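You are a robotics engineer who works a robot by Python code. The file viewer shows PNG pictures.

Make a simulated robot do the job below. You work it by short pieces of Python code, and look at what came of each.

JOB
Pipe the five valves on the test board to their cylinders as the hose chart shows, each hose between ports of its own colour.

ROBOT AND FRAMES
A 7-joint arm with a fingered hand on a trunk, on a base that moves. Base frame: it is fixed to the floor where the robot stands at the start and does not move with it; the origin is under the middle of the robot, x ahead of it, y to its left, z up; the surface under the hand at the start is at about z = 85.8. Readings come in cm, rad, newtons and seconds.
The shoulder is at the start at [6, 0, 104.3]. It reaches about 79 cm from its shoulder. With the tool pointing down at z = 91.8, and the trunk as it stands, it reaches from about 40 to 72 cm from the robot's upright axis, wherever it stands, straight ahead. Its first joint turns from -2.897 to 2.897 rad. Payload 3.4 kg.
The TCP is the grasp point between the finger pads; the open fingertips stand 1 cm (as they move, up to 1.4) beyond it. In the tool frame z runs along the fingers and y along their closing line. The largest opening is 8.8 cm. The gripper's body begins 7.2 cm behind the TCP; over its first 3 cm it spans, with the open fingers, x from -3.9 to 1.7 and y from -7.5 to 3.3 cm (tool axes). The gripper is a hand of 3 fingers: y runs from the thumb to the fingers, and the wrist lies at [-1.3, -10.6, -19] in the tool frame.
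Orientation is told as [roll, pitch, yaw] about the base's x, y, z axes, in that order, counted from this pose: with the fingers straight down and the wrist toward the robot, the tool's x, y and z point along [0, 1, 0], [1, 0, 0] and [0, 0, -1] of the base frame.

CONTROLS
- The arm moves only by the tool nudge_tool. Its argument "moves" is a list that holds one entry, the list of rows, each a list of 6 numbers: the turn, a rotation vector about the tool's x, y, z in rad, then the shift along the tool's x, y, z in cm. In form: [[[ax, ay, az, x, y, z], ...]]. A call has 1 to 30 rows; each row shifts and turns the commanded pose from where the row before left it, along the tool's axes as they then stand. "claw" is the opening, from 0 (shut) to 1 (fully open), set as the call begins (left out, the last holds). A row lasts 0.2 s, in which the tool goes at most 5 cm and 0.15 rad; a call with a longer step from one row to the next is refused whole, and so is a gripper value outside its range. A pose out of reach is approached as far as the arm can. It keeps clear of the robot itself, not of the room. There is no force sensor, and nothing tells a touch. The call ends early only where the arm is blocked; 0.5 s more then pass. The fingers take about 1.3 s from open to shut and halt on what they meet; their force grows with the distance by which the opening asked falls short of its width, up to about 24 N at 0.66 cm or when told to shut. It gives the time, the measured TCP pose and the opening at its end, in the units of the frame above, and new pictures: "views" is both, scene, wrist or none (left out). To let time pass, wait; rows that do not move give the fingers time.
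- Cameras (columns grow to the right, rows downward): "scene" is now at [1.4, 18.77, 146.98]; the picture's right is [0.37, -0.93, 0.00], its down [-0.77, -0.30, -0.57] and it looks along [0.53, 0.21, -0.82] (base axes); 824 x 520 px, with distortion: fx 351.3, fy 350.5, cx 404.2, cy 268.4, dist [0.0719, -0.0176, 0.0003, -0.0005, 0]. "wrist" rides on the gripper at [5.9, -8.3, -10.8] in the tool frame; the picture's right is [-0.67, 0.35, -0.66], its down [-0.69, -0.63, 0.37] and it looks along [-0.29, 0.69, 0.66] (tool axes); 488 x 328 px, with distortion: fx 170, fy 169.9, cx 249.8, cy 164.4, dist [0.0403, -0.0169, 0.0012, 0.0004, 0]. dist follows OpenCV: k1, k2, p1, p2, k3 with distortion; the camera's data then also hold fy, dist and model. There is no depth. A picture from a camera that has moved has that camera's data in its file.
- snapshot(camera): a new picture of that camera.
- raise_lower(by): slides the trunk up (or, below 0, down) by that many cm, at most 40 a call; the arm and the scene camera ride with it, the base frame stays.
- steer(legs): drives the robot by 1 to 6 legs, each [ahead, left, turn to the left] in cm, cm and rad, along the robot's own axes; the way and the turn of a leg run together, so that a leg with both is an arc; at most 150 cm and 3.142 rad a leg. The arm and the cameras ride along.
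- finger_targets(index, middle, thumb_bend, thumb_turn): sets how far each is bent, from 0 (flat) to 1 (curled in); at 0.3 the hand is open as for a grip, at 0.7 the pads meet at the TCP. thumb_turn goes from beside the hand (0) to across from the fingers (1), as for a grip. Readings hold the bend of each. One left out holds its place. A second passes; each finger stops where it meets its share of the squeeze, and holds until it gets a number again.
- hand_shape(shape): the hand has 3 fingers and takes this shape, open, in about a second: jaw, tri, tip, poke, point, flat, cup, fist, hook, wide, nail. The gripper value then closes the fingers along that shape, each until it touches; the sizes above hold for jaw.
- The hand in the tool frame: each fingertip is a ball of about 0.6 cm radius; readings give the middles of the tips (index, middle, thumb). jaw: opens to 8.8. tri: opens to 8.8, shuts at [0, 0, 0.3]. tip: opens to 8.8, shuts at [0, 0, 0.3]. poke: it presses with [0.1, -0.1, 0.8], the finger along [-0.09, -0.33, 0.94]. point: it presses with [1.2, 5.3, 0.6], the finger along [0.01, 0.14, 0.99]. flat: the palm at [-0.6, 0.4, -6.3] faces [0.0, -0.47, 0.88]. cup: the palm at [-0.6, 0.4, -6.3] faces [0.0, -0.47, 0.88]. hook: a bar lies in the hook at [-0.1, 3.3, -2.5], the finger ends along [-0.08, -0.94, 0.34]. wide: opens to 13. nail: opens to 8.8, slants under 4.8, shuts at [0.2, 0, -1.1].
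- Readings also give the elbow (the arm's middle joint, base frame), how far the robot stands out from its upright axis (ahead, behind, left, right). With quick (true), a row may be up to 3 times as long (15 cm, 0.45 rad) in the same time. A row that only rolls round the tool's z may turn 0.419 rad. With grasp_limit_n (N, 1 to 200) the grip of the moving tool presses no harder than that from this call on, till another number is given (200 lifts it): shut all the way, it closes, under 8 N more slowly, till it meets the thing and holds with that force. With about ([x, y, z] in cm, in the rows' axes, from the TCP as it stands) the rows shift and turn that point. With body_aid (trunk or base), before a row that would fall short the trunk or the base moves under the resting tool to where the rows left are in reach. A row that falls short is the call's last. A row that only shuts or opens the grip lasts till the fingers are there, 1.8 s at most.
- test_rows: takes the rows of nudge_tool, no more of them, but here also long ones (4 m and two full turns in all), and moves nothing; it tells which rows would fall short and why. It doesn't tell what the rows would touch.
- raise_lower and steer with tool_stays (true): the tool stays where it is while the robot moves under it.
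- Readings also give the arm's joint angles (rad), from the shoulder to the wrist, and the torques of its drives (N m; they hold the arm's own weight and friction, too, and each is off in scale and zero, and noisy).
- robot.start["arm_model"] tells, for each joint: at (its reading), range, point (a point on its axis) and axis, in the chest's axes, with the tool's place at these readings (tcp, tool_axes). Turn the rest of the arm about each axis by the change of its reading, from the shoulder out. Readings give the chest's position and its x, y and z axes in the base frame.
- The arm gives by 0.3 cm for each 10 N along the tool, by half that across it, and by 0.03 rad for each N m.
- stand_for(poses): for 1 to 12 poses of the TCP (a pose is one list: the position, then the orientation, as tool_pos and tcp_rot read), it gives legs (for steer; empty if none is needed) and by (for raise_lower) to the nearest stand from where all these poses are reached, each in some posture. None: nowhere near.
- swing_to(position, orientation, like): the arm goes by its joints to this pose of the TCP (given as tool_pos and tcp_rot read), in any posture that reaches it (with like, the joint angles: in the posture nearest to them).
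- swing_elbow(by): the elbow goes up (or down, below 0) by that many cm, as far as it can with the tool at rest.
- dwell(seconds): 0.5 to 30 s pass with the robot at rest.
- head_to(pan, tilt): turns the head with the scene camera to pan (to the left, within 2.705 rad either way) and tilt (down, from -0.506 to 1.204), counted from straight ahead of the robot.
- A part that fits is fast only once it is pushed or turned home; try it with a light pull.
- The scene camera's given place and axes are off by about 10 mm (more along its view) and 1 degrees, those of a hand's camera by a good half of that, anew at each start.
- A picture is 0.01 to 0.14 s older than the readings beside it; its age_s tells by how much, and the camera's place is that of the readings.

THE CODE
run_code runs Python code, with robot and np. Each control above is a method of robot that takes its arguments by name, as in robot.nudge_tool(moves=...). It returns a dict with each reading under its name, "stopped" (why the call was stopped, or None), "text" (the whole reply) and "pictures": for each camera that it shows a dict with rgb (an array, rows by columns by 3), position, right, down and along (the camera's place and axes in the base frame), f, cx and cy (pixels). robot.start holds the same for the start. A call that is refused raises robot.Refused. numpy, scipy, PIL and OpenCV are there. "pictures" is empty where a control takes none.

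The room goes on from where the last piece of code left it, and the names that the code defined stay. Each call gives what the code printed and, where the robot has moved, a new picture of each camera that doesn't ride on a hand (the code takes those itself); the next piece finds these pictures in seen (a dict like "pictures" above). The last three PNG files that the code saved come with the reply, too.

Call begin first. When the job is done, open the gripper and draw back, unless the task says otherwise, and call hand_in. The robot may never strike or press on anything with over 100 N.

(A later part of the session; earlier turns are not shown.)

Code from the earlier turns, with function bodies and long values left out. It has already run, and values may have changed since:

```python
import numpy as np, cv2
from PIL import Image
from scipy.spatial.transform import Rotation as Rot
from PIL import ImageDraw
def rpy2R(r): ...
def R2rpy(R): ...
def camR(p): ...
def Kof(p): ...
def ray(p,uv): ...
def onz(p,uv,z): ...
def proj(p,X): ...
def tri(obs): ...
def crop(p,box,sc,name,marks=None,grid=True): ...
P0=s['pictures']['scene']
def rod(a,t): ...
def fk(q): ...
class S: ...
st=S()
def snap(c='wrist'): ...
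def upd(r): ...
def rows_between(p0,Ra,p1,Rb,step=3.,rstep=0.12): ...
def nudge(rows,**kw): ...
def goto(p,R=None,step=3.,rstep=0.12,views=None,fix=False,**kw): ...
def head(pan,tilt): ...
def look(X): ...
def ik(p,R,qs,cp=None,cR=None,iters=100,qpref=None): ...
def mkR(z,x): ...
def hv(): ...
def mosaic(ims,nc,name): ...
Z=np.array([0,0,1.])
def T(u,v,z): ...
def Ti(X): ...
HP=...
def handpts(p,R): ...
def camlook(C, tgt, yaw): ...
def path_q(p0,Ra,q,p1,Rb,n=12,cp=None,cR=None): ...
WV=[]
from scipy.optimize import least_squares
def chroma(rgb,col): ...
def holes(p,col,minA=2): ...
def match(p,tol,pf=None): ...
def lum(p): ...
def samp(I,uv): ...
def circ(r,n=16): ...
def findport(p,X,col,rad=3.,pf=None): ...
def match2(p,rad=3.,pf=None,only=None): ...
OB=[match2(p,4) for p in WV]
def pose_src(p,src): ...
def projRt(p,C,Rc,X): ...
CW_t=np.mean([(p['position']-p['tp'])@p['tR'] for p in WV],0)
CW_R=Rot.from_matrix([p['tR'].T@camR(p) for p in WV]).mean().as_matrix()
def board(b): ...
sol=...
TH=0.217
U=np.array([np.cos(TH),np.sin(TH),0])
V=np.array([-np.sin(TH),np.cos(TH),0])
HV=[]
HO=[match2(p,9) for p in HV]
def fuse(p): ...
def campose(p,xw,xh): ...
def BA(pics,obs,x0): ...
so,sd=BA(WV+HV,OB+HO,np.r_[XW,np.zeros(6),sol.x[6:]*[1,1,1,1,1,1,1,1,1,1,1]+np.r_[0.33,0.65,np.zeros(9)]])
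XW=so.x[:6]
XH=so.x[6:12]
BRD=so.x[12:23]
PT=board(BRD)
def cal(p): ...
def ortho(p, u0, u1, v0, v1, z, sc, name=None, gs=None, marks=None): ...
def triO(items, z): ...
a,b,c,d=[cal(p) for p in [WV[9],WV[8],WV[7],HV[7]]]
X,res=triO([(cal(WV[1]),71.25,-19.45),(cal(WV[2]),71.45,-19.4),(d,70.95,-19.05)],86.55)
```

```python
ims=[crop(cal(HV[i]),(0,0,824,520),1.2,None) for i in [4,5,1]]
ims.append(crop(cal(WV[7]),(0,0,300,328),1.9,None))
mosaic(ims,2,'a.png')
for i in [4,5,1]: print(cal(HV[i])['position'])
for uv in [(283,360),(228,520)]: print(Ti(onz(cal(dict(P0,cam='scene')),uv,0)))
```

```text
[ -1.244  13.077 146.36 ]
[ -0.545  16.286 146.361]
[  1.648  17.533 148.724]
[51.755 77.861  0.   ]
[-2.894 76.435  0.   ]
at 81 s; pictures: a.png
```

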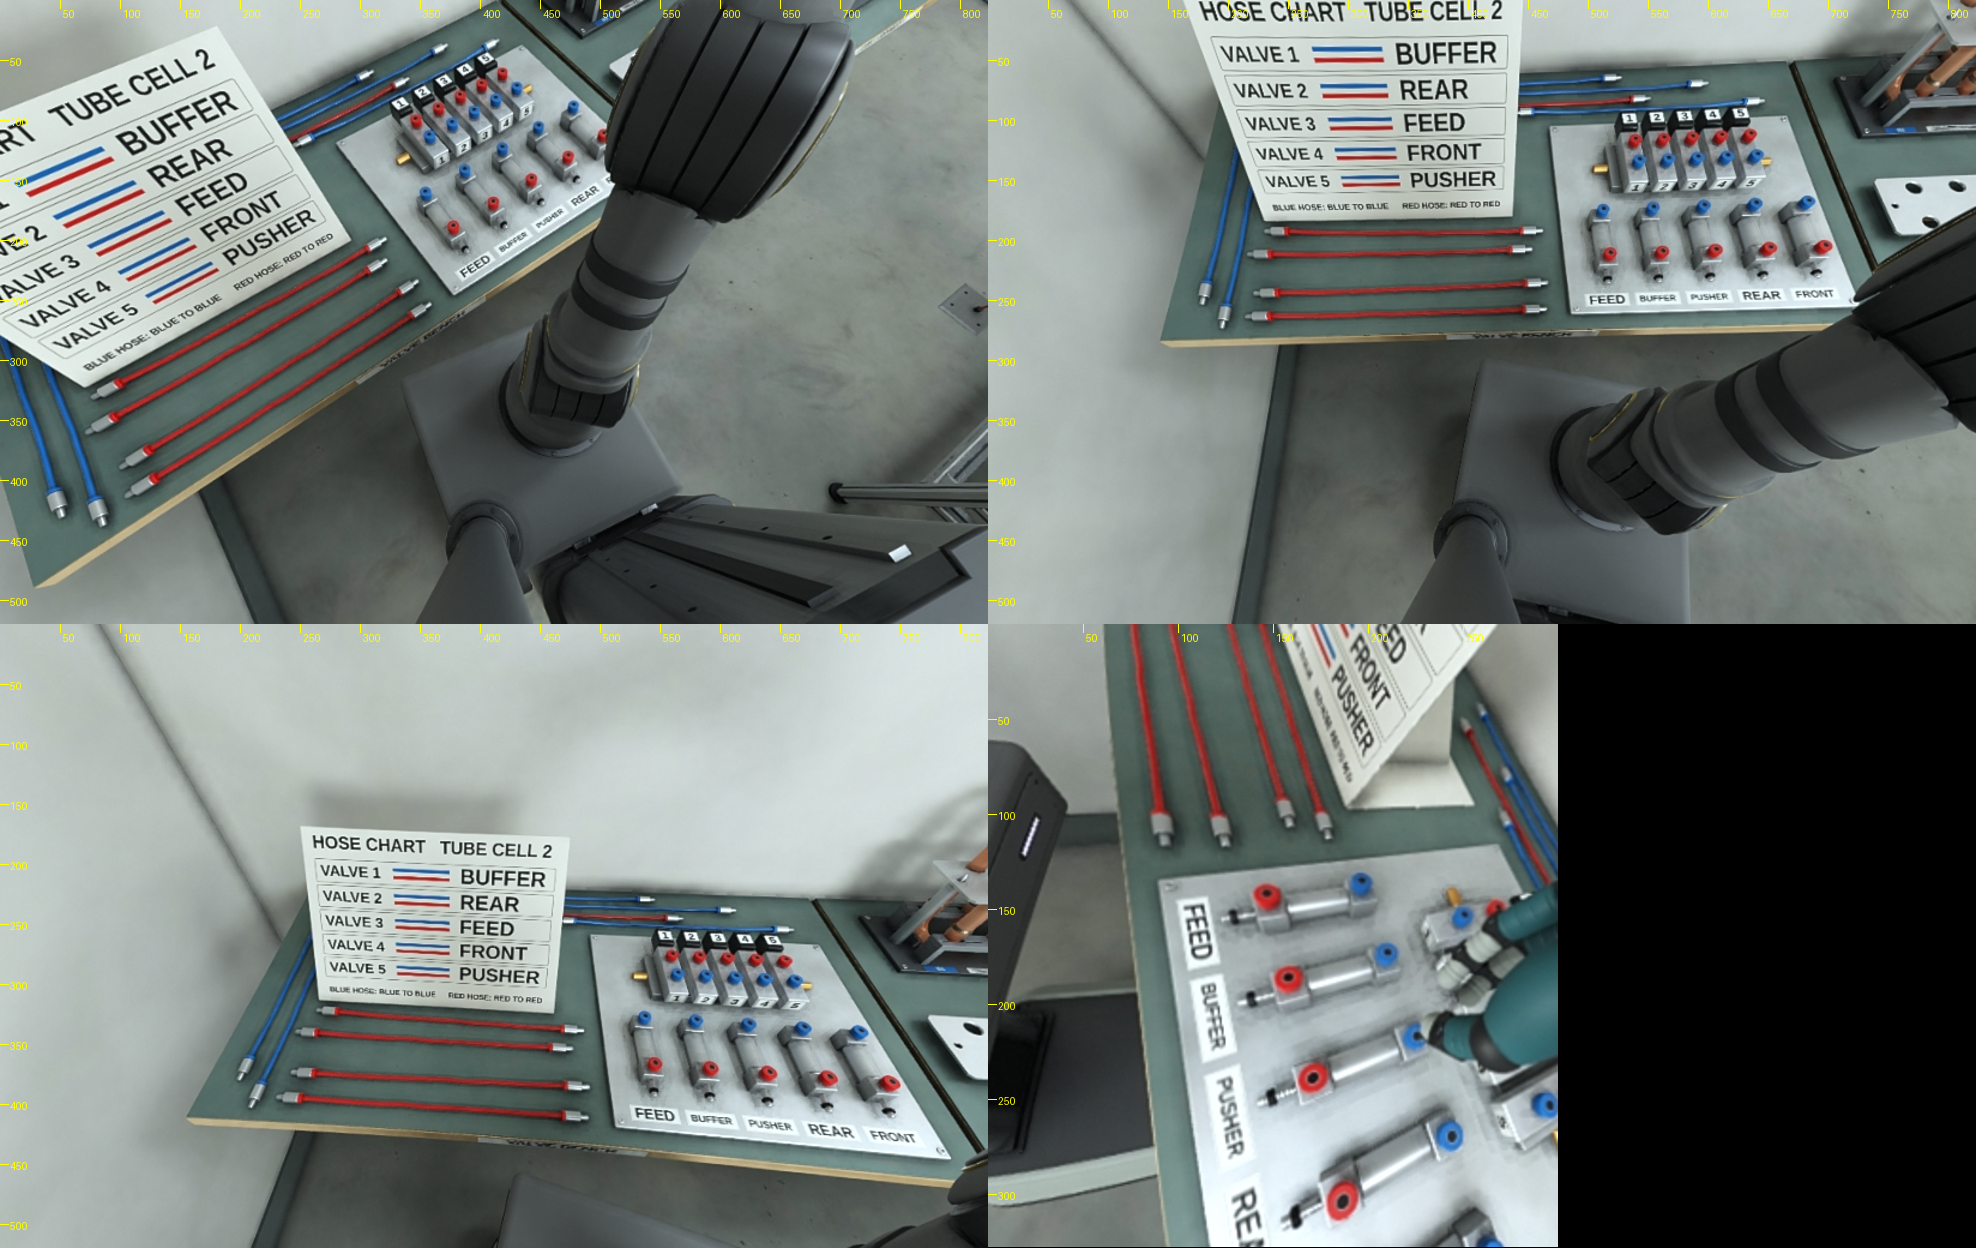

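```python
ZT=85.0;ZP=85.75;SG=2.35
GP=np.array([0.08,0,0.27])  # pinch point in tool frame
def azv(az): a=np.radians(az);return np.cos(a)*U+np.sin(a)*V
def Rpick(d,a,up=Z):
    d=np.array(d,float);d/=np.linalg.norm(d);n=up-d*(up@d);n/=np.linalg.norm(n);a=np.radians(a)
    return mkR(np.cos(a)*d-np.sin(a)*n,np.sin(a)*d+np.cos(a)*n)
def Rins(haz,a):
    return Rpick(-Z,a,azv(haz))
BOX={'table':([25.8,-140,80],[80,61.5,85]),'board':([28,-42,85],[66,0.3,85.8]),'valves':([48.8,-33,85],[64,-9.5,92.2]),'cyl':([31,-38.8,85],[46,-4,90.4]),
     'wall':([81,-200,0],[200,200,300]),'lwall':([-200,75,0],[200,200,300]),'rack':([60,-100,85],[79,-50,115]),'rstuff':([26,-130,85],[60,-47,87])}
def dbox(P,b):
    lo,hi=np.array(b[0]),np.array(b[1]);d=np.maximum(lo-P,P-hi);return np.linalg.norm(np.maximum(d,0),axis=1)+np.minimum(d.max(1),0)
def dchart(P):
    n=np.array([-25.5,15.1]);n/=np.linalg.norm(n)
    d=np.stack([(P[:,0]-46.5)*n[0]+(P[:,2]-85)*n[1],P[:,2]-111,8.2-P[:,1],P[:,1]-49.6,P[:,0]-(67-(P[:,2]-85)*0.17)],1)
    return np.linalg.norm(np.maximum(d,0),axis=1)+np.minimum(d.max(1),0)
def armpts(q,cp,cR):
    p,R,pts,ax=fk(q);out=[np.c_[HP[:,:3]@R.T+p,HP[:,3]]]
    for a,b,r0,r1,n in [(pts[5],pts[3],4.3,5.2,7),(pts[3],pts[1],5.8,5.5,6)]:
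        t=np.linspace(0,1,n)[:,None];out.append(np.c_[a+t*(b-a),r0+t*(r1-r0)])
    out=np.vstack(out);out[:,:3]=out[:,:3]@cR.T+cp;return out
def clear(q,cp=None,cR=None,skip=3):
    cp=st.cp if cp is None else cp; cR=st.cR if cR is None else cR
    A=armpts(q,cp,cR)[skip:];P=Ti(A[:,:3]);o={}
    for k,b in BOX.items(): d=dbox(P,b)-A[:,3];o[k]=(d.min(),d.argmin()+skip)
    d=dchart(P)-A[:,3];o['chart']=(d.min(),d.argmin()+skip)
    k=min(o,key=lambda k:o[k][0]);return round(float(o[k][0]),1),k,int(o[k][1])
def chest(ub,vb,h=0,z=104.2): return T(ub,vb,z),Rot.from_euler('z',TH+h).as_matrix()
def iks(p,R,cp=None,cR=None,n=12,seed=0):
    cp=st.cp if cp is None else cp; cR=st.cR if cR is None else cR
    rng=np.random.default_rng(seed);out=[]
    w=cR.T@(p+R@HP[8,:3]-cp);az=-np.arctan2(w[1],w[0]-6)
    for k in range(n):
        qs=np.array([az,0.3,0,1.3,rng.uniform(-2,2),rng.uniform(-1.5,1.5),rng.uniform(-2.5,2.5)])
        q,e=ik(p,R,qs,cp,cR,60)
        if e<0.05:
            for _ in range(4):
                q2=q.copy();q2[2]*=0.3;q2,e=ik(p,R,q2,cp,cR,30)
                if e<0.05:q=q2
            if not any(np.abs(q-o).max()<0.4 for o in out): out.append(q)
    return sorted(out,key=lambda q:abs(q[2]))
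cp,cR=chest(5,0)
for nm,X,az in [('b3',T(69.95,4.3,ZP),90),('b2',T(74.6,13,ZP),90),('b1',T(77.2,29,ZP),90),('r',T(71.8,24.3,ZP),90),('rf',T(29,47.5,ZP),90)]:
    R=Rpick(azv(az),42)
    for q in iks(X-R@GP,R,cp,cR)[:3]: print(nm,q,clear(q,cp,cR))
for n in ['c1b','c5b','v1b','v5r']:
  for haz in [0,45,90,135,180,225,270,315]:
    R=Rins(haz,42);qs=iks(PT[n]+Z*1.2-R@GP,R,cp,cR,n=8)
    print(n,haz,[(q.round(1).tolist(),clear(q,cp,cR)) for q in qs[:2]])
```

```text
b3 [ 0.297  1.005  0.116  1.282  1.331  0.749 -0.966] (-1.1, 'valves', 7)
b3 [ 0.333  1.009  0.171  1.283 -1.857 -0.724  2.185] (-1.1, 'valves', 7)
b3 [ 0.582  1.095  0.573  1.282  0.85   0.55  -0.795] (-1.1, 'valves', 7)
b2 [ 0.104  1.151  0.121  1.004  1.246  0.636 -0.729] (-1.5, 'chart', 9)
b2 [ 0.139  1.156  0.187  1.003 -1.964 -0.611  2.429] (-1.5, 'chart', 9)
b2 [ 0.285  1.202  0.479  1.004  0.826  0.508 -0.59 ] (-1.5, 'chart', 9)
r [-0.186  1.058 -0.01   1.175 -1.547 -0.501  2.278] (-5.7, 'chart', 8)
r [-0.047  1.071  0.222  1.174  1.402  0.397 -0.846] (-5.7, 'chart', 8)
r [ 0.154  1.147  0.575  1.174 -2.222 -0.245  2.505] (-5.7, 'chart', 8)
rf [-1.292  0.569  0.057  2.136  0.829 -0.686  0.669] (1.5, 'table', 3)
rf [-2.404  1.159 -1.161  2.136  2.832  0.319 -0.556] (1.5, 'table', 3)
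rf [-0.225  1.319  1.248  2.136 -2.576  1.328  2.972] (1.5, 'table', 3)
c1b 0 [([-0.1, 0.6, 0.0, 1.6, -0.6, 1.7, 1.6], (-0.4, 'chart', 8)), ([-0.1, 0.6, 0.0, 1.6, 2.6, -1.7, -1.5], (-0.4, 'chart', 8))]
c1b 45 [([-0.3, 0.3, 0.0, 2.1, -1.0, 1.2, 1.4], (3.4, 'valves', 3)), ([-0.3, 0.3, 0.0, 2.1, 2.2, -1.3, -1.7], (3.4, 'valves', 3))]
c1b 90 []
c1b 135 []
c1b 180 [([0.7, 0.1, 0.0, 2.4, -1.9, -1.0, -0.2], (3.7, 'cyl', 9)), ([0.8, 0.1, 0.2, 2.4, 1.2, 1.0, 2.9], (3.7, 'cyl', 9))]
c1b 225 [([0.6, 0.4, -0.0, 1.9, -2.4, -1.5, -0.4], (3.7, 'cyl', 9)), ([0.7, 0.4, 0.1, 1.9, 0.7, 1.5, 2.8], (3.7, 'cyl', 9))]
c1b 270 [([0.4, 0.7, 0.1, 1.5, 0.3, 1.9, 2.5], (1.9, 'valves', 9)), ([0.3, 0.7, -0.1, 1.5, -2.8, -1.9, -0.7], (1.9, 'valves', 9))]
c1b 315 [([0.2, 0.8, 0.0, 1.3, -0.2, 1.9, 2.0], (2.1, 'valves', 9))]
c5b 0 [([0.5, 0.9, 0.0, 1.1, -0.9, 1.5, 1.1], (1.9, 'valves', 9)), ([0.6, 0.9, 0.0, 1.1, 2.2, -1.5, -2.1], (1.9, 'valves', 9))]
c5b 45 [([0.6, 0.5, 0.0, 1.9, -1.4, 0.7, 1.1], (2.5, 'valves', 9)), ([0.6, 0.5, 0.0, 1.9, 1.7, -0.7, -2.1], (2.5, 'valves', 9))]
c5b 90 [([0.8, 0.3, -0.0, 2.1, 2.7, 0.2, 2.5], (2.5, 'valves', 3)), ([1.0, 0.3, 0.2, 2.1, -0.3, -0.2, -0.8], (2.5, 'valves', 3))]
c5b 135 [([1.1, 0.5, -0.1, 1.9, -1.8, -0.9, 0.0], (3.8, 'cyl', 3)), ([1.6, 0.5, 0.5, 1.9, 1.0, 0.7, -3.0], (3.8, 'cyl', 3))]
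c5b 180 [([1.2, 0.9, -0.0, 1.1, -2.3, -1.6, -0.0], (3.8, 'cyl', 3)), ([1.7, 1.3, 1.3, 1.1, 2.8, -1.5, 0.5], (3.8, 'cyl', 3))]
c5b 225 []
c5b 270 []
c5b 315 []
v1b 0 [([0.0, 0.9, 0.0, 1.0, -0.7, 1.8, 1.3], (3.4, 'valves', 3)), ([0.1, 0.9, 0.0, 1.0, 2.4, -1.8, -1.8], (3.4, 'valves', 3))]
v1b 45 [([-0.1, 0.5, 0.0, 1.7, -1.0, 1.2, 1.2], (2.7, 'chart', 8)), ([-0.1, 0.5, 0.0, 1.7, 2.1, -1.2, -2.0], (2.7, 'chart', 8))]
v1b 90 [([0.0, 0.2, -0.0, 2.3, 1.4, -0.6, -1.9], (3.4, 'valves', 3)), ([0.0, 0.2, 0.0, 2.3, -1.7, 0.6, 1.2], (3.4, 'valves', 3))]
v1b 135 [([0.4, 0.1, 0.0, 2.4, -1.1, -0.4, -0.2], (3.6, 'valves', 3)), ([0.5, 0.1, 0.1, 2.4, 2.0, 0.4, 3.0], (3.6, 'valves', 3))]
v1b 180 [([0.6, 0.4, -0.1, 2.0, -2.0, -1.1, -0.1], (3.4, 'valves', 3)), ([1.8, 1.1, 1.5, 2.0, 2.8, -0.7, 0.9], (3.4, 'valves', 3))]
v1b 225 [([0.6, 0.8, -0.0, 1.3, -2.4, -1.7, -0.2], (3.3, 'valves', 9)), ([1.2, 1.0, 1.0, 1.3, 0.1, 1.5, -3.0], (3.3, 'valves', 9))]
v1b 270 []
v1b 315 []
v5r 0 []
v5r 45 [([0.3, 0.7, 0.0, 1.4, -1.1, 1.0, 0.9], (3.3, 'valves', 9)), ([0.3, 0.7, 0.0, 1.4, 2.0, -1.0, -2.3], (3.3, 'valves', 9))]
v5r 90 [([0.5, 0.4, 0.0, 1.9, 1.2, -0.2, -2.0], (3.4, 'valves', 3)), ([0.4, 0.4, -0.1, 1.9, -2.0, 0.2, 1.3], (3.4, 'valves', 3))]
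v5r 135 [([0.8, 0.5, 0.0, 1.7, -1.8, -0.7, 0.2], (3.4, 'valves', 3)), ([0.9, 0.5, 0.2, 1.7, 1.3, 0.6, -2.9], (3.4, 'valves', 3))]
v5r 180 [([0.9, 0.9, 0.0, 1.0, -2.2, -1.5, 0.2], (3.4, 'valves', 3)), ([0.9, 0.9, 0.1, 1.0, 0.9, 1.4, -2.9], (3.4, 'valves', 3))]
v5r 225 []
v5r 270 []
v5r 315 []
at 81 s; pictures: none, as the robot has not moved
```

```python
def basepos():
    b=st.r['robot x, y, heading'];t=Ti([b[0],b[1],0]);return np.array([t[0],t[1],b[2]-TH])
def drive(u,v,h=0.,**kw):
    b=st.r['robot x, y, heading'];legs=[];hd=b[2]
    d=T(u,v,0)-np.array([b[0],b[1],0]);dh=TH+h-hd
    if abs(dh)>0.015: legs.append([0,0,float(dh)]);hd+=dh
    l=Rot.from_euler('z',-hd).apply(d)
    if np.linalg.norm(l)>0.5: legs.append([float(l[0]),float(l[1]),0])
    if legs: upd(robot.steer(legs=legs,**kw))
    print('base',basepos());return st.r
goto([42,-22,120],rpy2R([0,0,-0.1]))
drive(4.5,-10);print(st.r['text'])
p=head(-0.1,0.9);c=cal(p);o=match2(c,6);print(len(o),np.mean([o[n]-proj(c,PT[n]) for n in o],0))
w=cal(snap());o=match2(w,6);print(len(o),np.mean([o[n]-proj(w,PT[n]) for n in o],0))
```

```text
goto err [ 0.08 -0.36  0.06] [-0.001 -0.004  0.001]
base [  3.537 -10.201  -0.004]
time_s: 84.9
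tool_pos: [51.98, -21.81, 119.93]
tcp_rot: [-0.001, -0.005, 0.117]
width: 1.32
shape: jaw
bend: [0.64, 0.63, 0.64, 1.0]
fingertips: [[0.56, 1.22, 0.34], [-0.83, 1.35, 0.39], [-0.04, -1.45, 0.2]]
joint angles: [0.482, 0.017, -0.248, 1.388, 0.394, 1.213, -0.67]
joint torques: [-0.96, -6.94, -0.25, -6.13, 0.22, -0.44, -0.08]
elbow: [15.38, -9.39, 130.36]
trunk travel left (down, up): [-51.7, 7.3]
robot x, y, heading: [5.65, -9.2, 0.213]
stands out: [46.6, 27.8, 27.1, 27.9]
chest position: [6.03, -9.11, 104.31]
chest axes: [[0.9771, 0.2128, 0.0004], [-0.2128, 0.9771, 0.0], [-0.0004, 0.0, 1.0]]
head pan, tilt: [0.099, 0.899]
18 [-0.072 -0.078]
17 [-0.188  0.182]
at 86 s; pictures: scene
```

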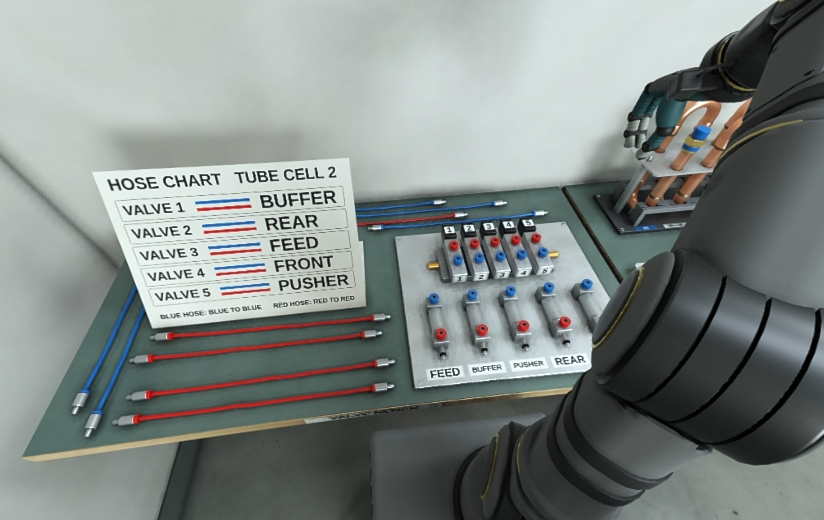

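```python
KD=[]
_upd=upd
def upd(r):
    _upd(r)
    if 'tool_pos' in r:
        if not KD or np.abs(KD[-1][0]-st.q).max()>0.02: KD.append((st.q.copy(),st.cp.copy(),st.cR.copy(),st.p.copy(),st.R.copy()))
    return r
def check(p1,R1,n=10,skip=3):
    q,w,qs=path_q(st.p,st.R,st.q,p1,R1,n);cl=[clear(q_,skip=skip) for q_ in qs];return q.round(2),round(w,2),min(cl)
upd(robot.hand_shape(shape='tip'));nudge([[0]*6],claw=0.3);print(st.r['fingertips'],st.w)
X=T(69.75,-37.2,ZP);R=Rpick(V,90)
print(check(X+Z*12,R))
goto(X+Z*12,R);w1=cal(snap());print(check(X+Z*4,R))
goto(X+Z*4,R);w2=cal(snap());print(st.q,st.err)
mosaic([ortho(w,64,76,-44,-30,ZP,40) for w in [w1,w2]]+[crop(w2,(170,120,330,280),3.5,None)],3,'a.png')
```

```text
[[0.01, 1.88, 0.33], [-0.8, -0.27, -3.82], [0.01, -1.92, 0.32]] 2.63
(array([ 0.5 ,  1.26, -0.19,  0.17,  0.52,  1.14, -0.59]), np.float64(0.41), (6.6, 'wall', 3))
goto err [-0.663  0.05   0.45 ] [-0.001 -0.    -0.003]
(array([ 0.48,  1.2 , -0.12,  0.55,  0.54,  0.87, -0.74]), np.float64(0.01), (6.3, 'wall', 3))
[ 0.487  1.204 -0.115  0.539  0.531  0.874 -0.733] (array([ 0.097, -0.21 , -0.03 ]), array([-0.003, -0.001, -0.003]))
at 94 s; pictures: scene, a.png
```

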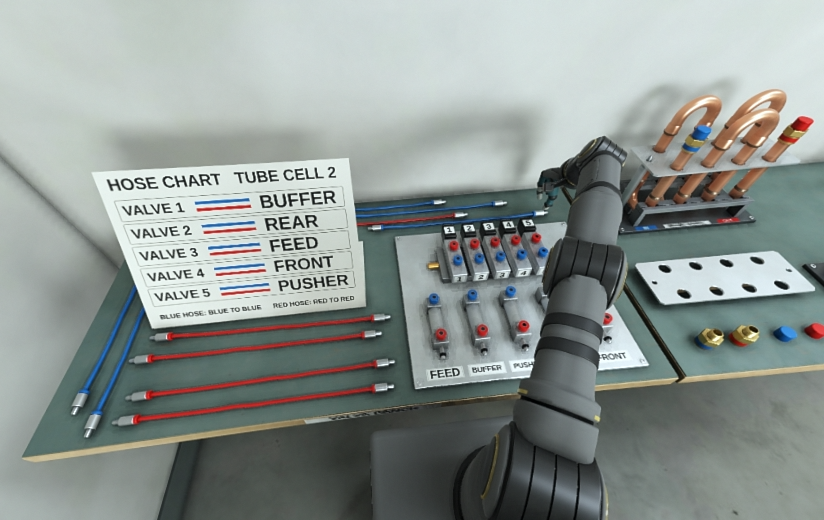

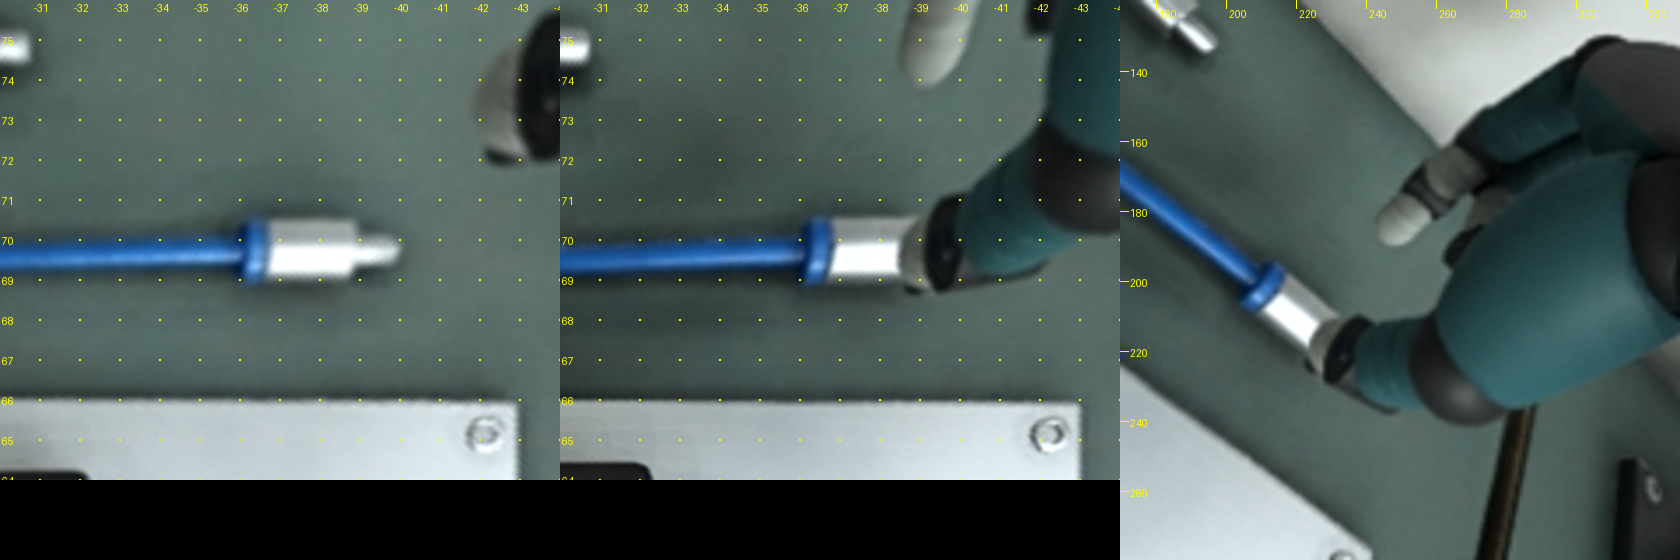

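```python
def here():
    w=snap();tp,tR=fuse(w);st.fp,st.fR=tp,tR;st.wp=cal(w);return tp,tR
def rel(dp,dR=None,step=2.,rstep=0.1,**kw):
    # world-frame shift of the commanded pose (and world-frame rotvec)
    Rb=st.R if dR is None else Rot.from_rotvec(dR).as_matrix()@st.R
    rows=rows_between(st.p,st.R,st.p+np.array(dp,float),Rb,step,rstep)
    for i in range(0,len(rows),30): r=nudge(rows[i:i+30],**kw)
    return r
def fine(p,R,tol=0.1,n=3,step=1.0):
    for i in range(n):
        tp,tR=here();e=np.array(p)-tp;er=Rot.from_matrix(R@tR.T).as_rotvec()
        if np.linalg.norm(e)<tol and np.linalg.norm(er)<0.015: break
        rel(e,er,step=step)
    else: tp,tR=here();e=np.array(p)-tp
    return e
GP=np.array([0.05,0,0.3])
X=T(69.75,-37.8,ZP)
print(fine(X+Z*1.8-R@GP,R));print(fine(X-R@GP,R));print(st.r['fingertips'],st.r['joint torques'])
i1=crop(st.wp,(180,140,300,260),5,None)
nudge([[0]*6]*3,claw=0.0);print(st.w,st.r['fingertips'],st.r['bend']);here();i2=crop(st.wp,(180,140,300,260),5,None)
rel(Z*3,step=0.8);print(st.w,st.r['fingertips']);here();i3=crop(st.wp,(180,140,300,260),5,None)
mosaic([i1,i2,i3],3,'a.png')
```

```text
[-0.007 -0.011  0.007]
[-0.002 -0.062 -0.021]
[[0.01, 1.88, 0.33], [-0.8, -0.27, -3.82], [0.01, -1.92, 0.32]] [-0.71, -16.88, -0.36, -6.48, 0.16, -0.32, -0.03]
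0.98 [[0.01, 1.1, 0.25], [-0.72, -0.33, -4.39], [0.0, -0.86, 0.27]] [0.65, 0.96, 0.67, 1.0]
0.98 [[0.01, 1.1, 0.25], [-0.69, -0.23, -4.96], [0.0, -0.86, 0.27]]
at 99 s; pictures: scene, a.png
```

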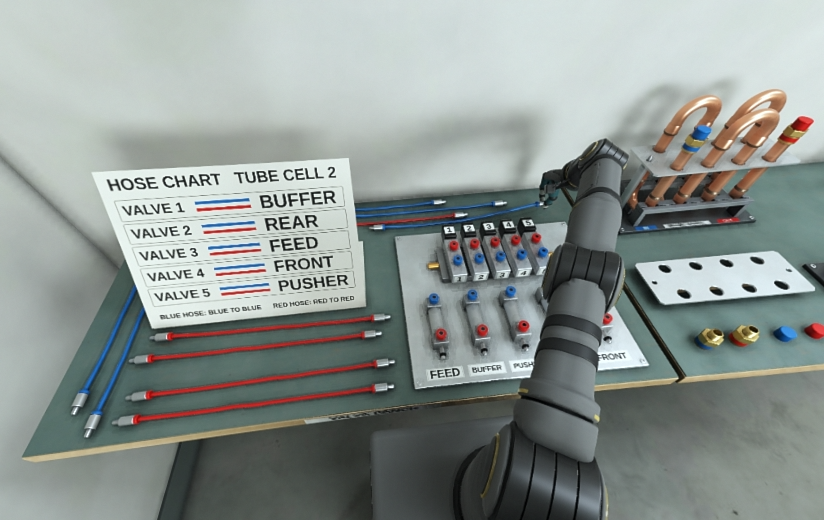

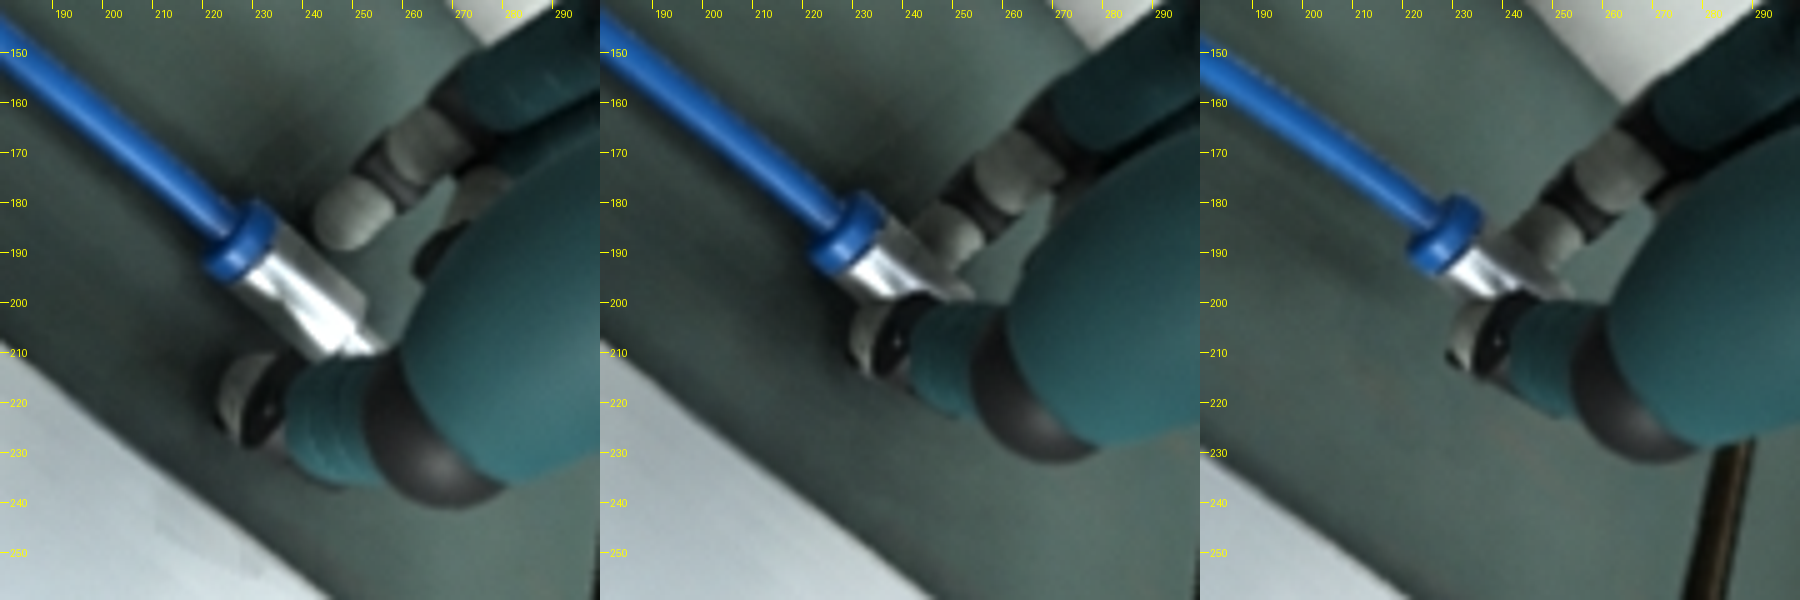

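```python
goto(T(67,-33,100),R,step=2);here();i1=crop(st.wp,(180,140,300,260),5,None);h1=snap('scene')
print(check(T(60,-22,115),R))
goto(T(60,-22,115),R,step=2);here();i2=crop(st.wp,(180,140,300,260),5,None);print(st.w,st.r['fingertips']);h2=snap('scene')
mosaic([i1,i2,crop(h1,(350,80,650,300),2,None),crop(h2,(350,60,650,300),2,None)],2,'a.png')
```

```text
(array([ 0.18,  0.29, -0.18,  1.21,  0.3 ,  1.04, -0.41]), np.float64(0.0), (9.8, 'wall', 3))
0.97 [[0.11, 1.09, 0.3], [-0.69, -0.23, -4.96], [0.0, -0.86, 0.27]]
at 105 s; pictures: scene, a.png
```

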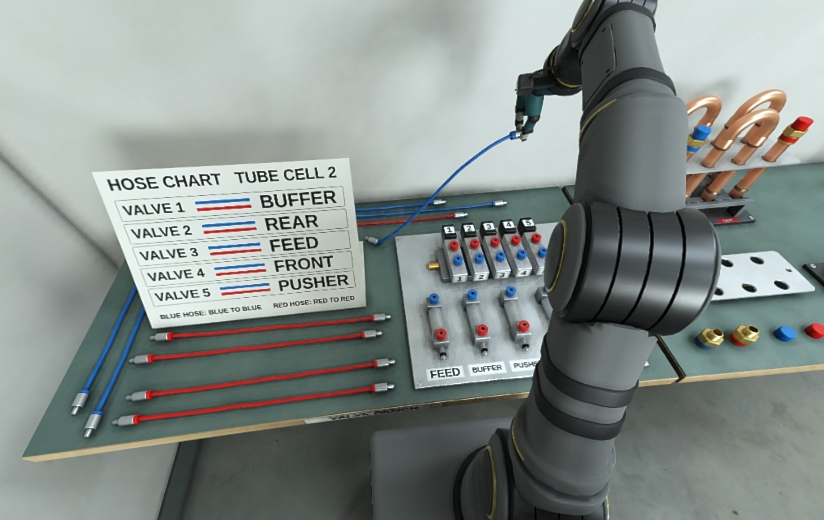

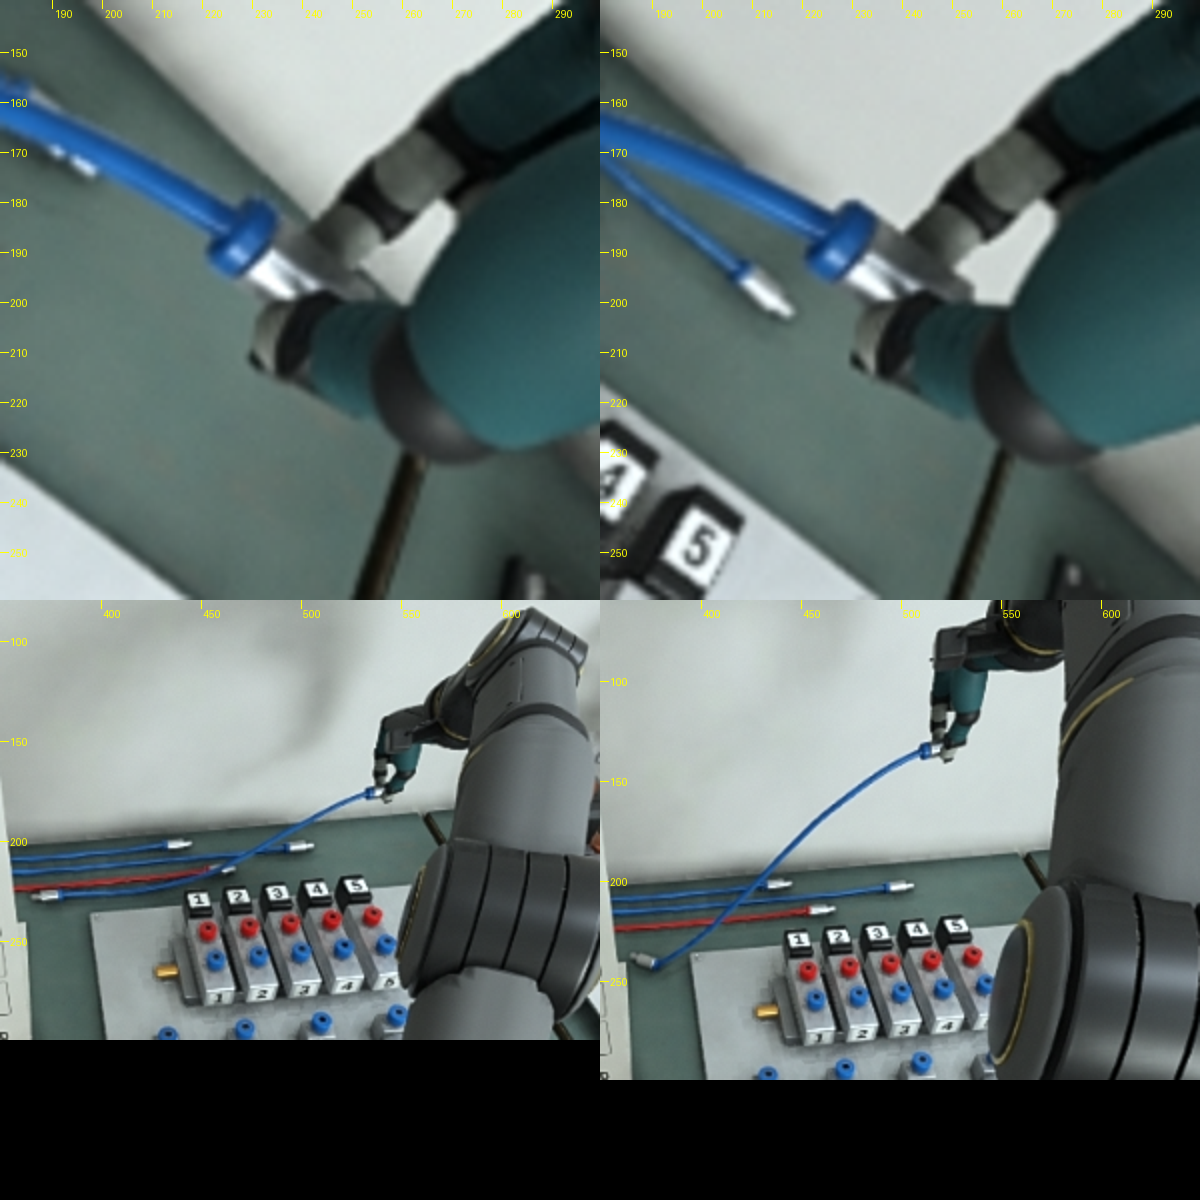

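```python
i1=crop(h2,(345,200,425,270),8,None);w=st.wp;i2=crop(w,(0,100,250,328),2.5,None)
print(check(T(56,-28,130),R))
goto(T(56,-28,130),R,step=2);upd(robot.dwell(seconds=1.5));here();print(st.w,st.r['fingertips']);h2=head(-0.15,0.6)
mosaic([i1,i2,crop(st.wp,(0,100,300,328),2.1,None),crop(h2,(330,100,600,380),2,None)],2,'a.png')
```

```text
(array([ 0.22,  0.66, -1.36,  0.36,  1.42,  1.79, -0.51]), np.float64(2.61), (16.6, 'wall', 3))
goto err [ 0.455  1.636 -3.36 ] [ 0.005 -0.005 -0.005]
0.92 [[0.11, 1.09, 0.3], [-0.69, -0.23, -4.96], [0.0, -0.86, 0.27]]
at 110 s; pictures: scene, a.png
```

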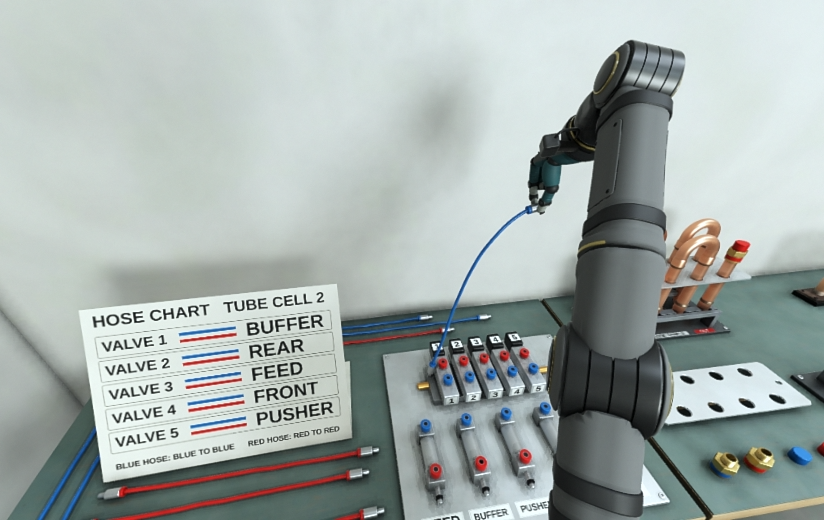

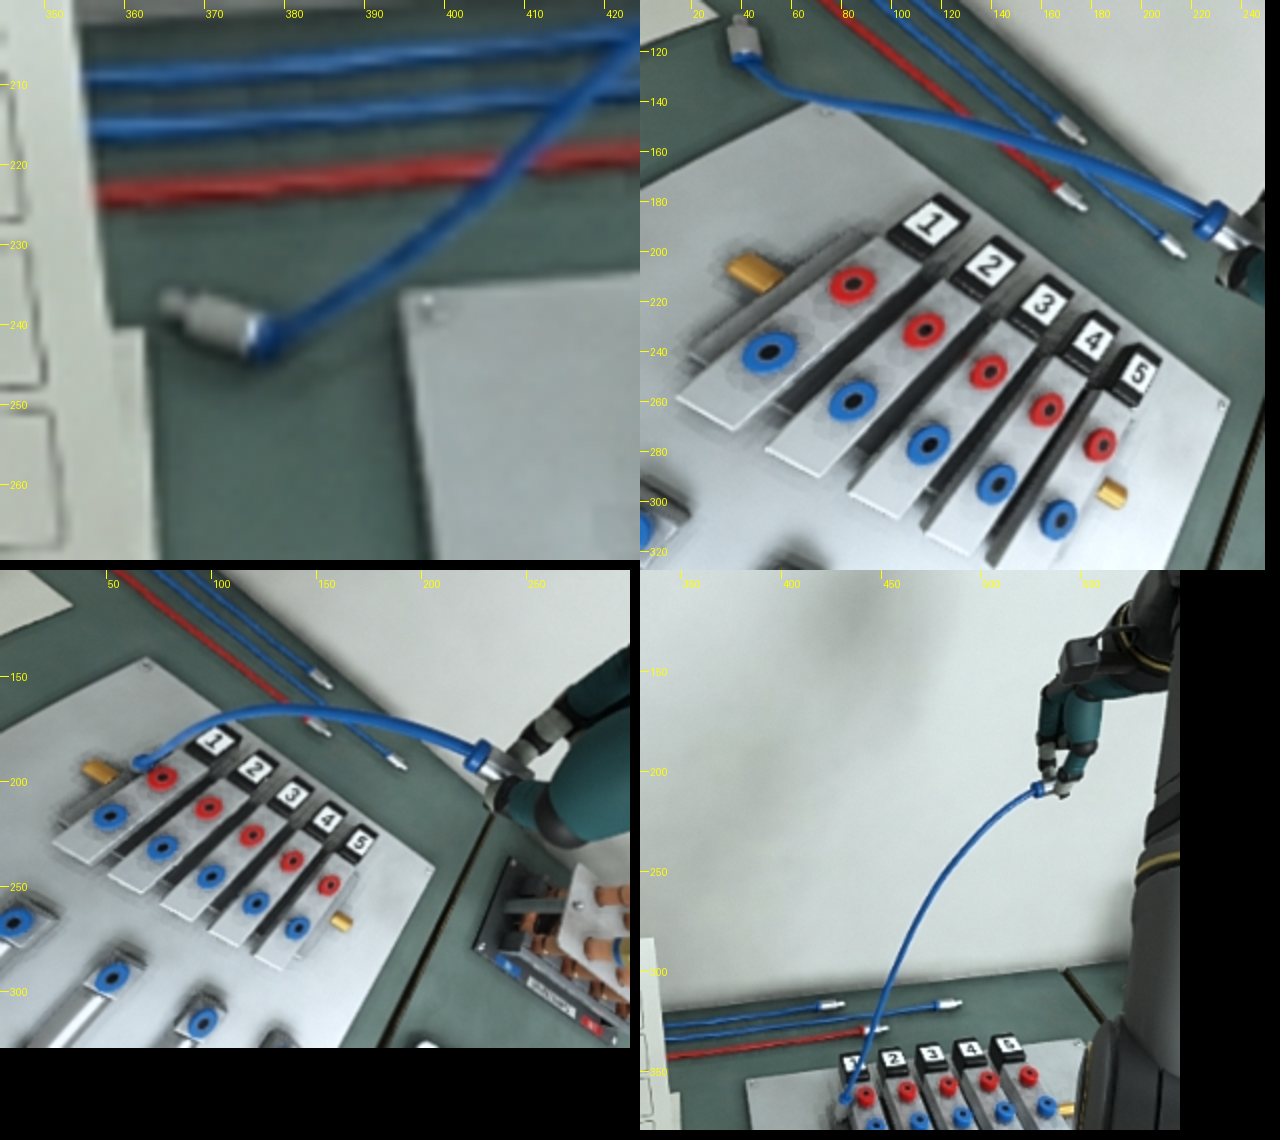

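```python
def planeview(p,O,ex,ey,x0,x1,y0,y1,sc,name=None,gs=5,marks=None):
    xs=x0+(np.arange(int((x1-x0)*sc))+.5)/sc;ys=y1-(np.arange(int((y1-y0)*sc))+.5)/sc
    X=O+xs[None,:,None]*ex+ys[:,None,None]*ey
    Xf=X.reshape(-1,3);uv=projRt(p,p['position'],camR(p),Xf);c=(Xf-p['position'])@camR(p)
    uv[(c[:,2]<0.5)|(np.hypot(c[:,0],c[:,1])>2.0*c[:,2])]=-100
    uv=uv.reshape(X.shape[0],X.shape[1],2).astype(np.float32)
    im=Image.fromarray(cv2.remap(p['rgb'],uv[...,0],uv[...,1],cv2.INTER_CUBIC));d=ImageDraw.Draw(im)
    for y in np.arange(np.ceil(y0/gs)*gs,y1,gs):
        d.text((2,(y1-y)*sc-5),'%g'%y,fill=(255,255,0))
        for x in np.arange(np.ceil(x0/gs)*gs,x1,gs): d.rectangle([(x-x0)*sc-1,(y1-y)*sc-1,(x-x0)*sc,(y1-y)*sc],fill=(255,255,0))
    for x in np.arange(np.ceil(x0/gs)*gs,x1,gs): d.text(((x-x0)*sc-6,2),'%g'%x,fill=(255,255,0))
    if name: im.save(name)
    return im
G=st.fp+st.fR@GP;print(Ti(G))
mosaic([planeview(p,G,-V,Z,-28,5,-42,5,20,gs=2) for p in [cal(h2),st.wp]],2,'a.png')
```

```text
[ 56.815 -26.51  126.355]
at 110 s; pictures: a.png
```

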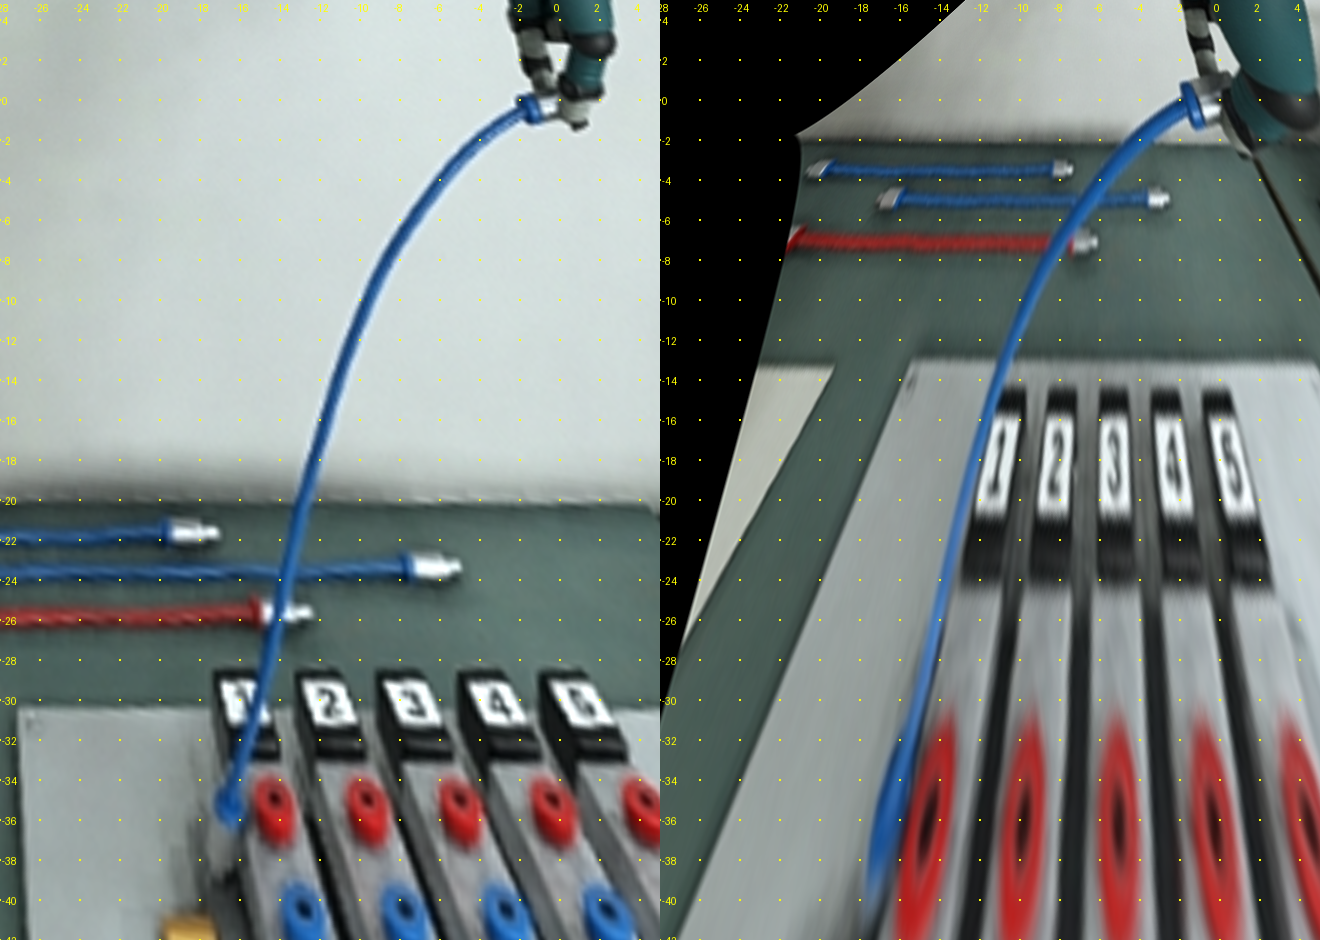

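```python
upd(robot.raise_lower(by=7));print(st.p,st.cp)
print(check(T(37,-20,131),R))
goto(T(37,-20,131),R,step=1.5)
drive(-4,24)
upd(robot.dwell(seconds=1.5));here();print(Ti(st.fp),st.w,st.q)
h2=head(0.1,0.85)
G=st.fp+st.fR@GP
mosaic([planeview(p,G,-V,Z,-28,5,-46,5,20,gs=2) for p in [cal(h2),st.wp]],2,'a.png')
```

```text
[ 61.05 -13.73 133.7 ] [  6.08  -9.09 111.28]
(array([ 0.14, -0.48, -0.25,  1.68,  0.13,  1.33, -0.4 ]), np.float64(0.01), (21.3, 'wall', 3))
base [-3.588 24.599  0.002]
[ 29.489  14.748 130.773] 0.91 [ 0.206 -0.468 -0.218  1.684  0.161  1.326 -0.429]
at 123 s; pictures: scene, a.png
```

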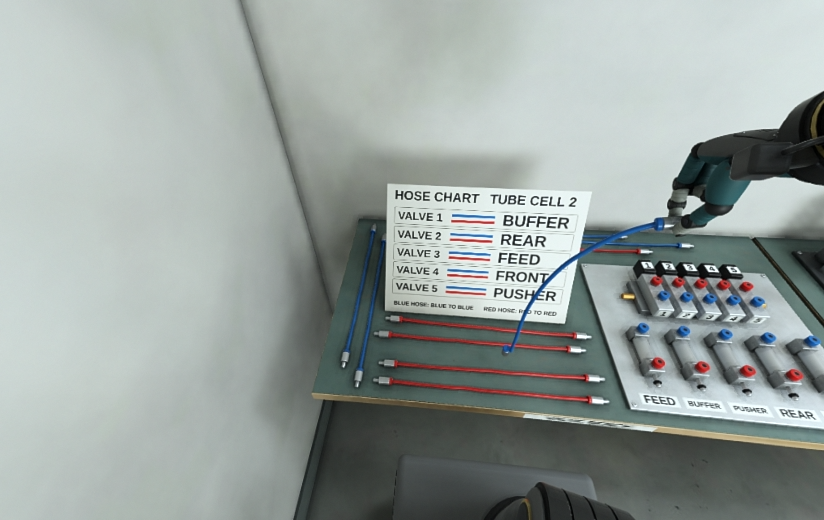

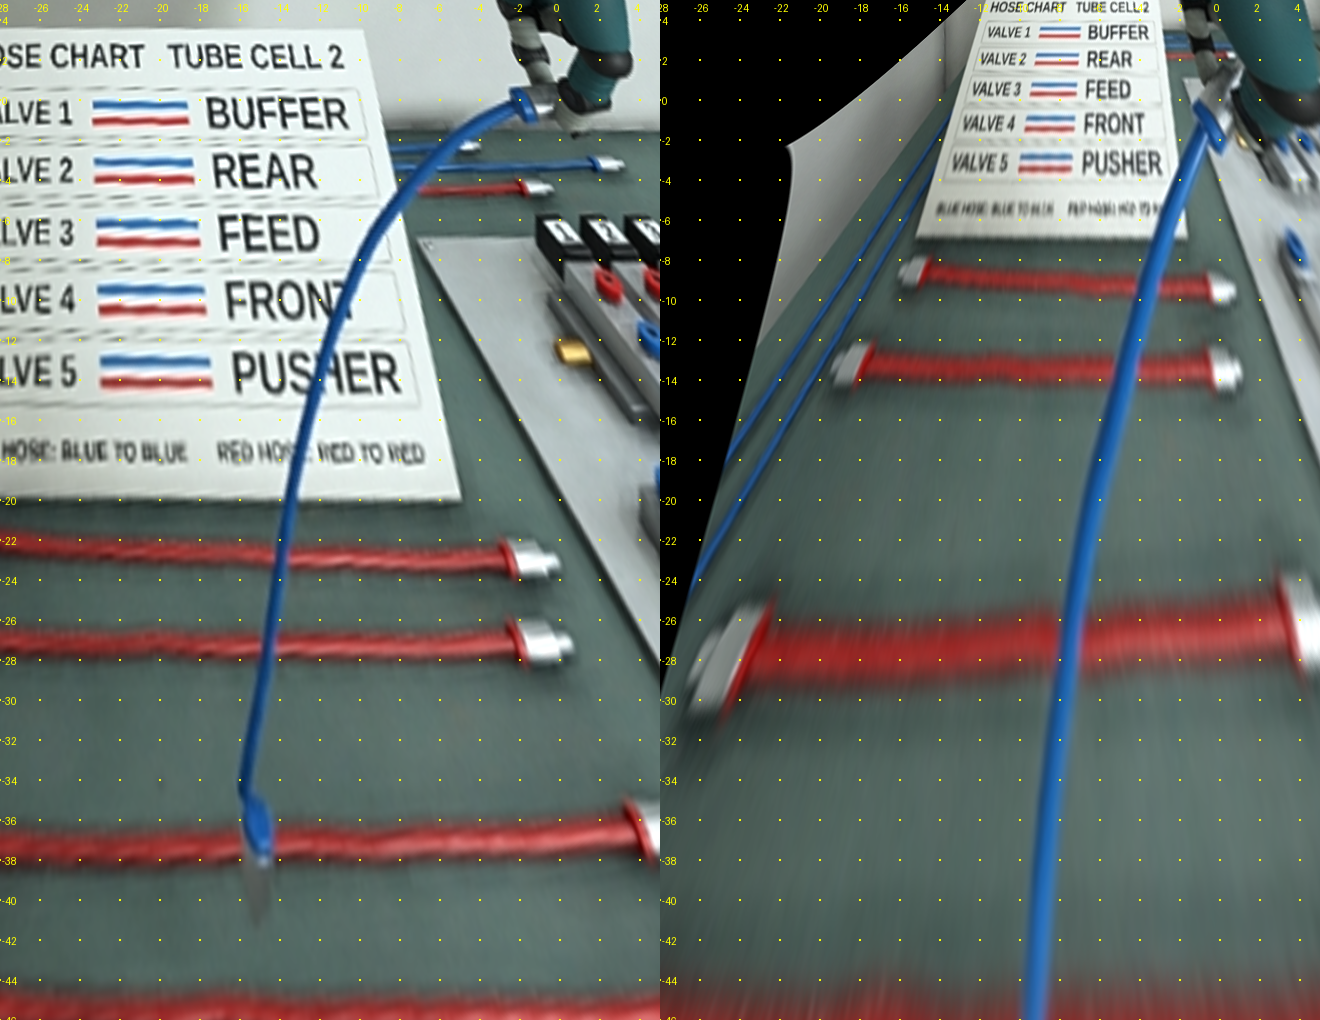

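```python
print(st.r['fingertips'],Ti(st.wp['position']),Ti(cal(h2)['position']))
crop(st.wp,(0,60,330,328),4,'a.png');crop(h2,(470,150,740,400),4,'b.png')
```

```text
[[0.09, 1.03, 0.18], [-0.69, -0.23, -4.96], [0.28, -1.05, 0.2]] [ 21.248  20.377 141.903] [ -1.658  40.644 155.743]
at 123 s; pictures: a.png, b.png
```

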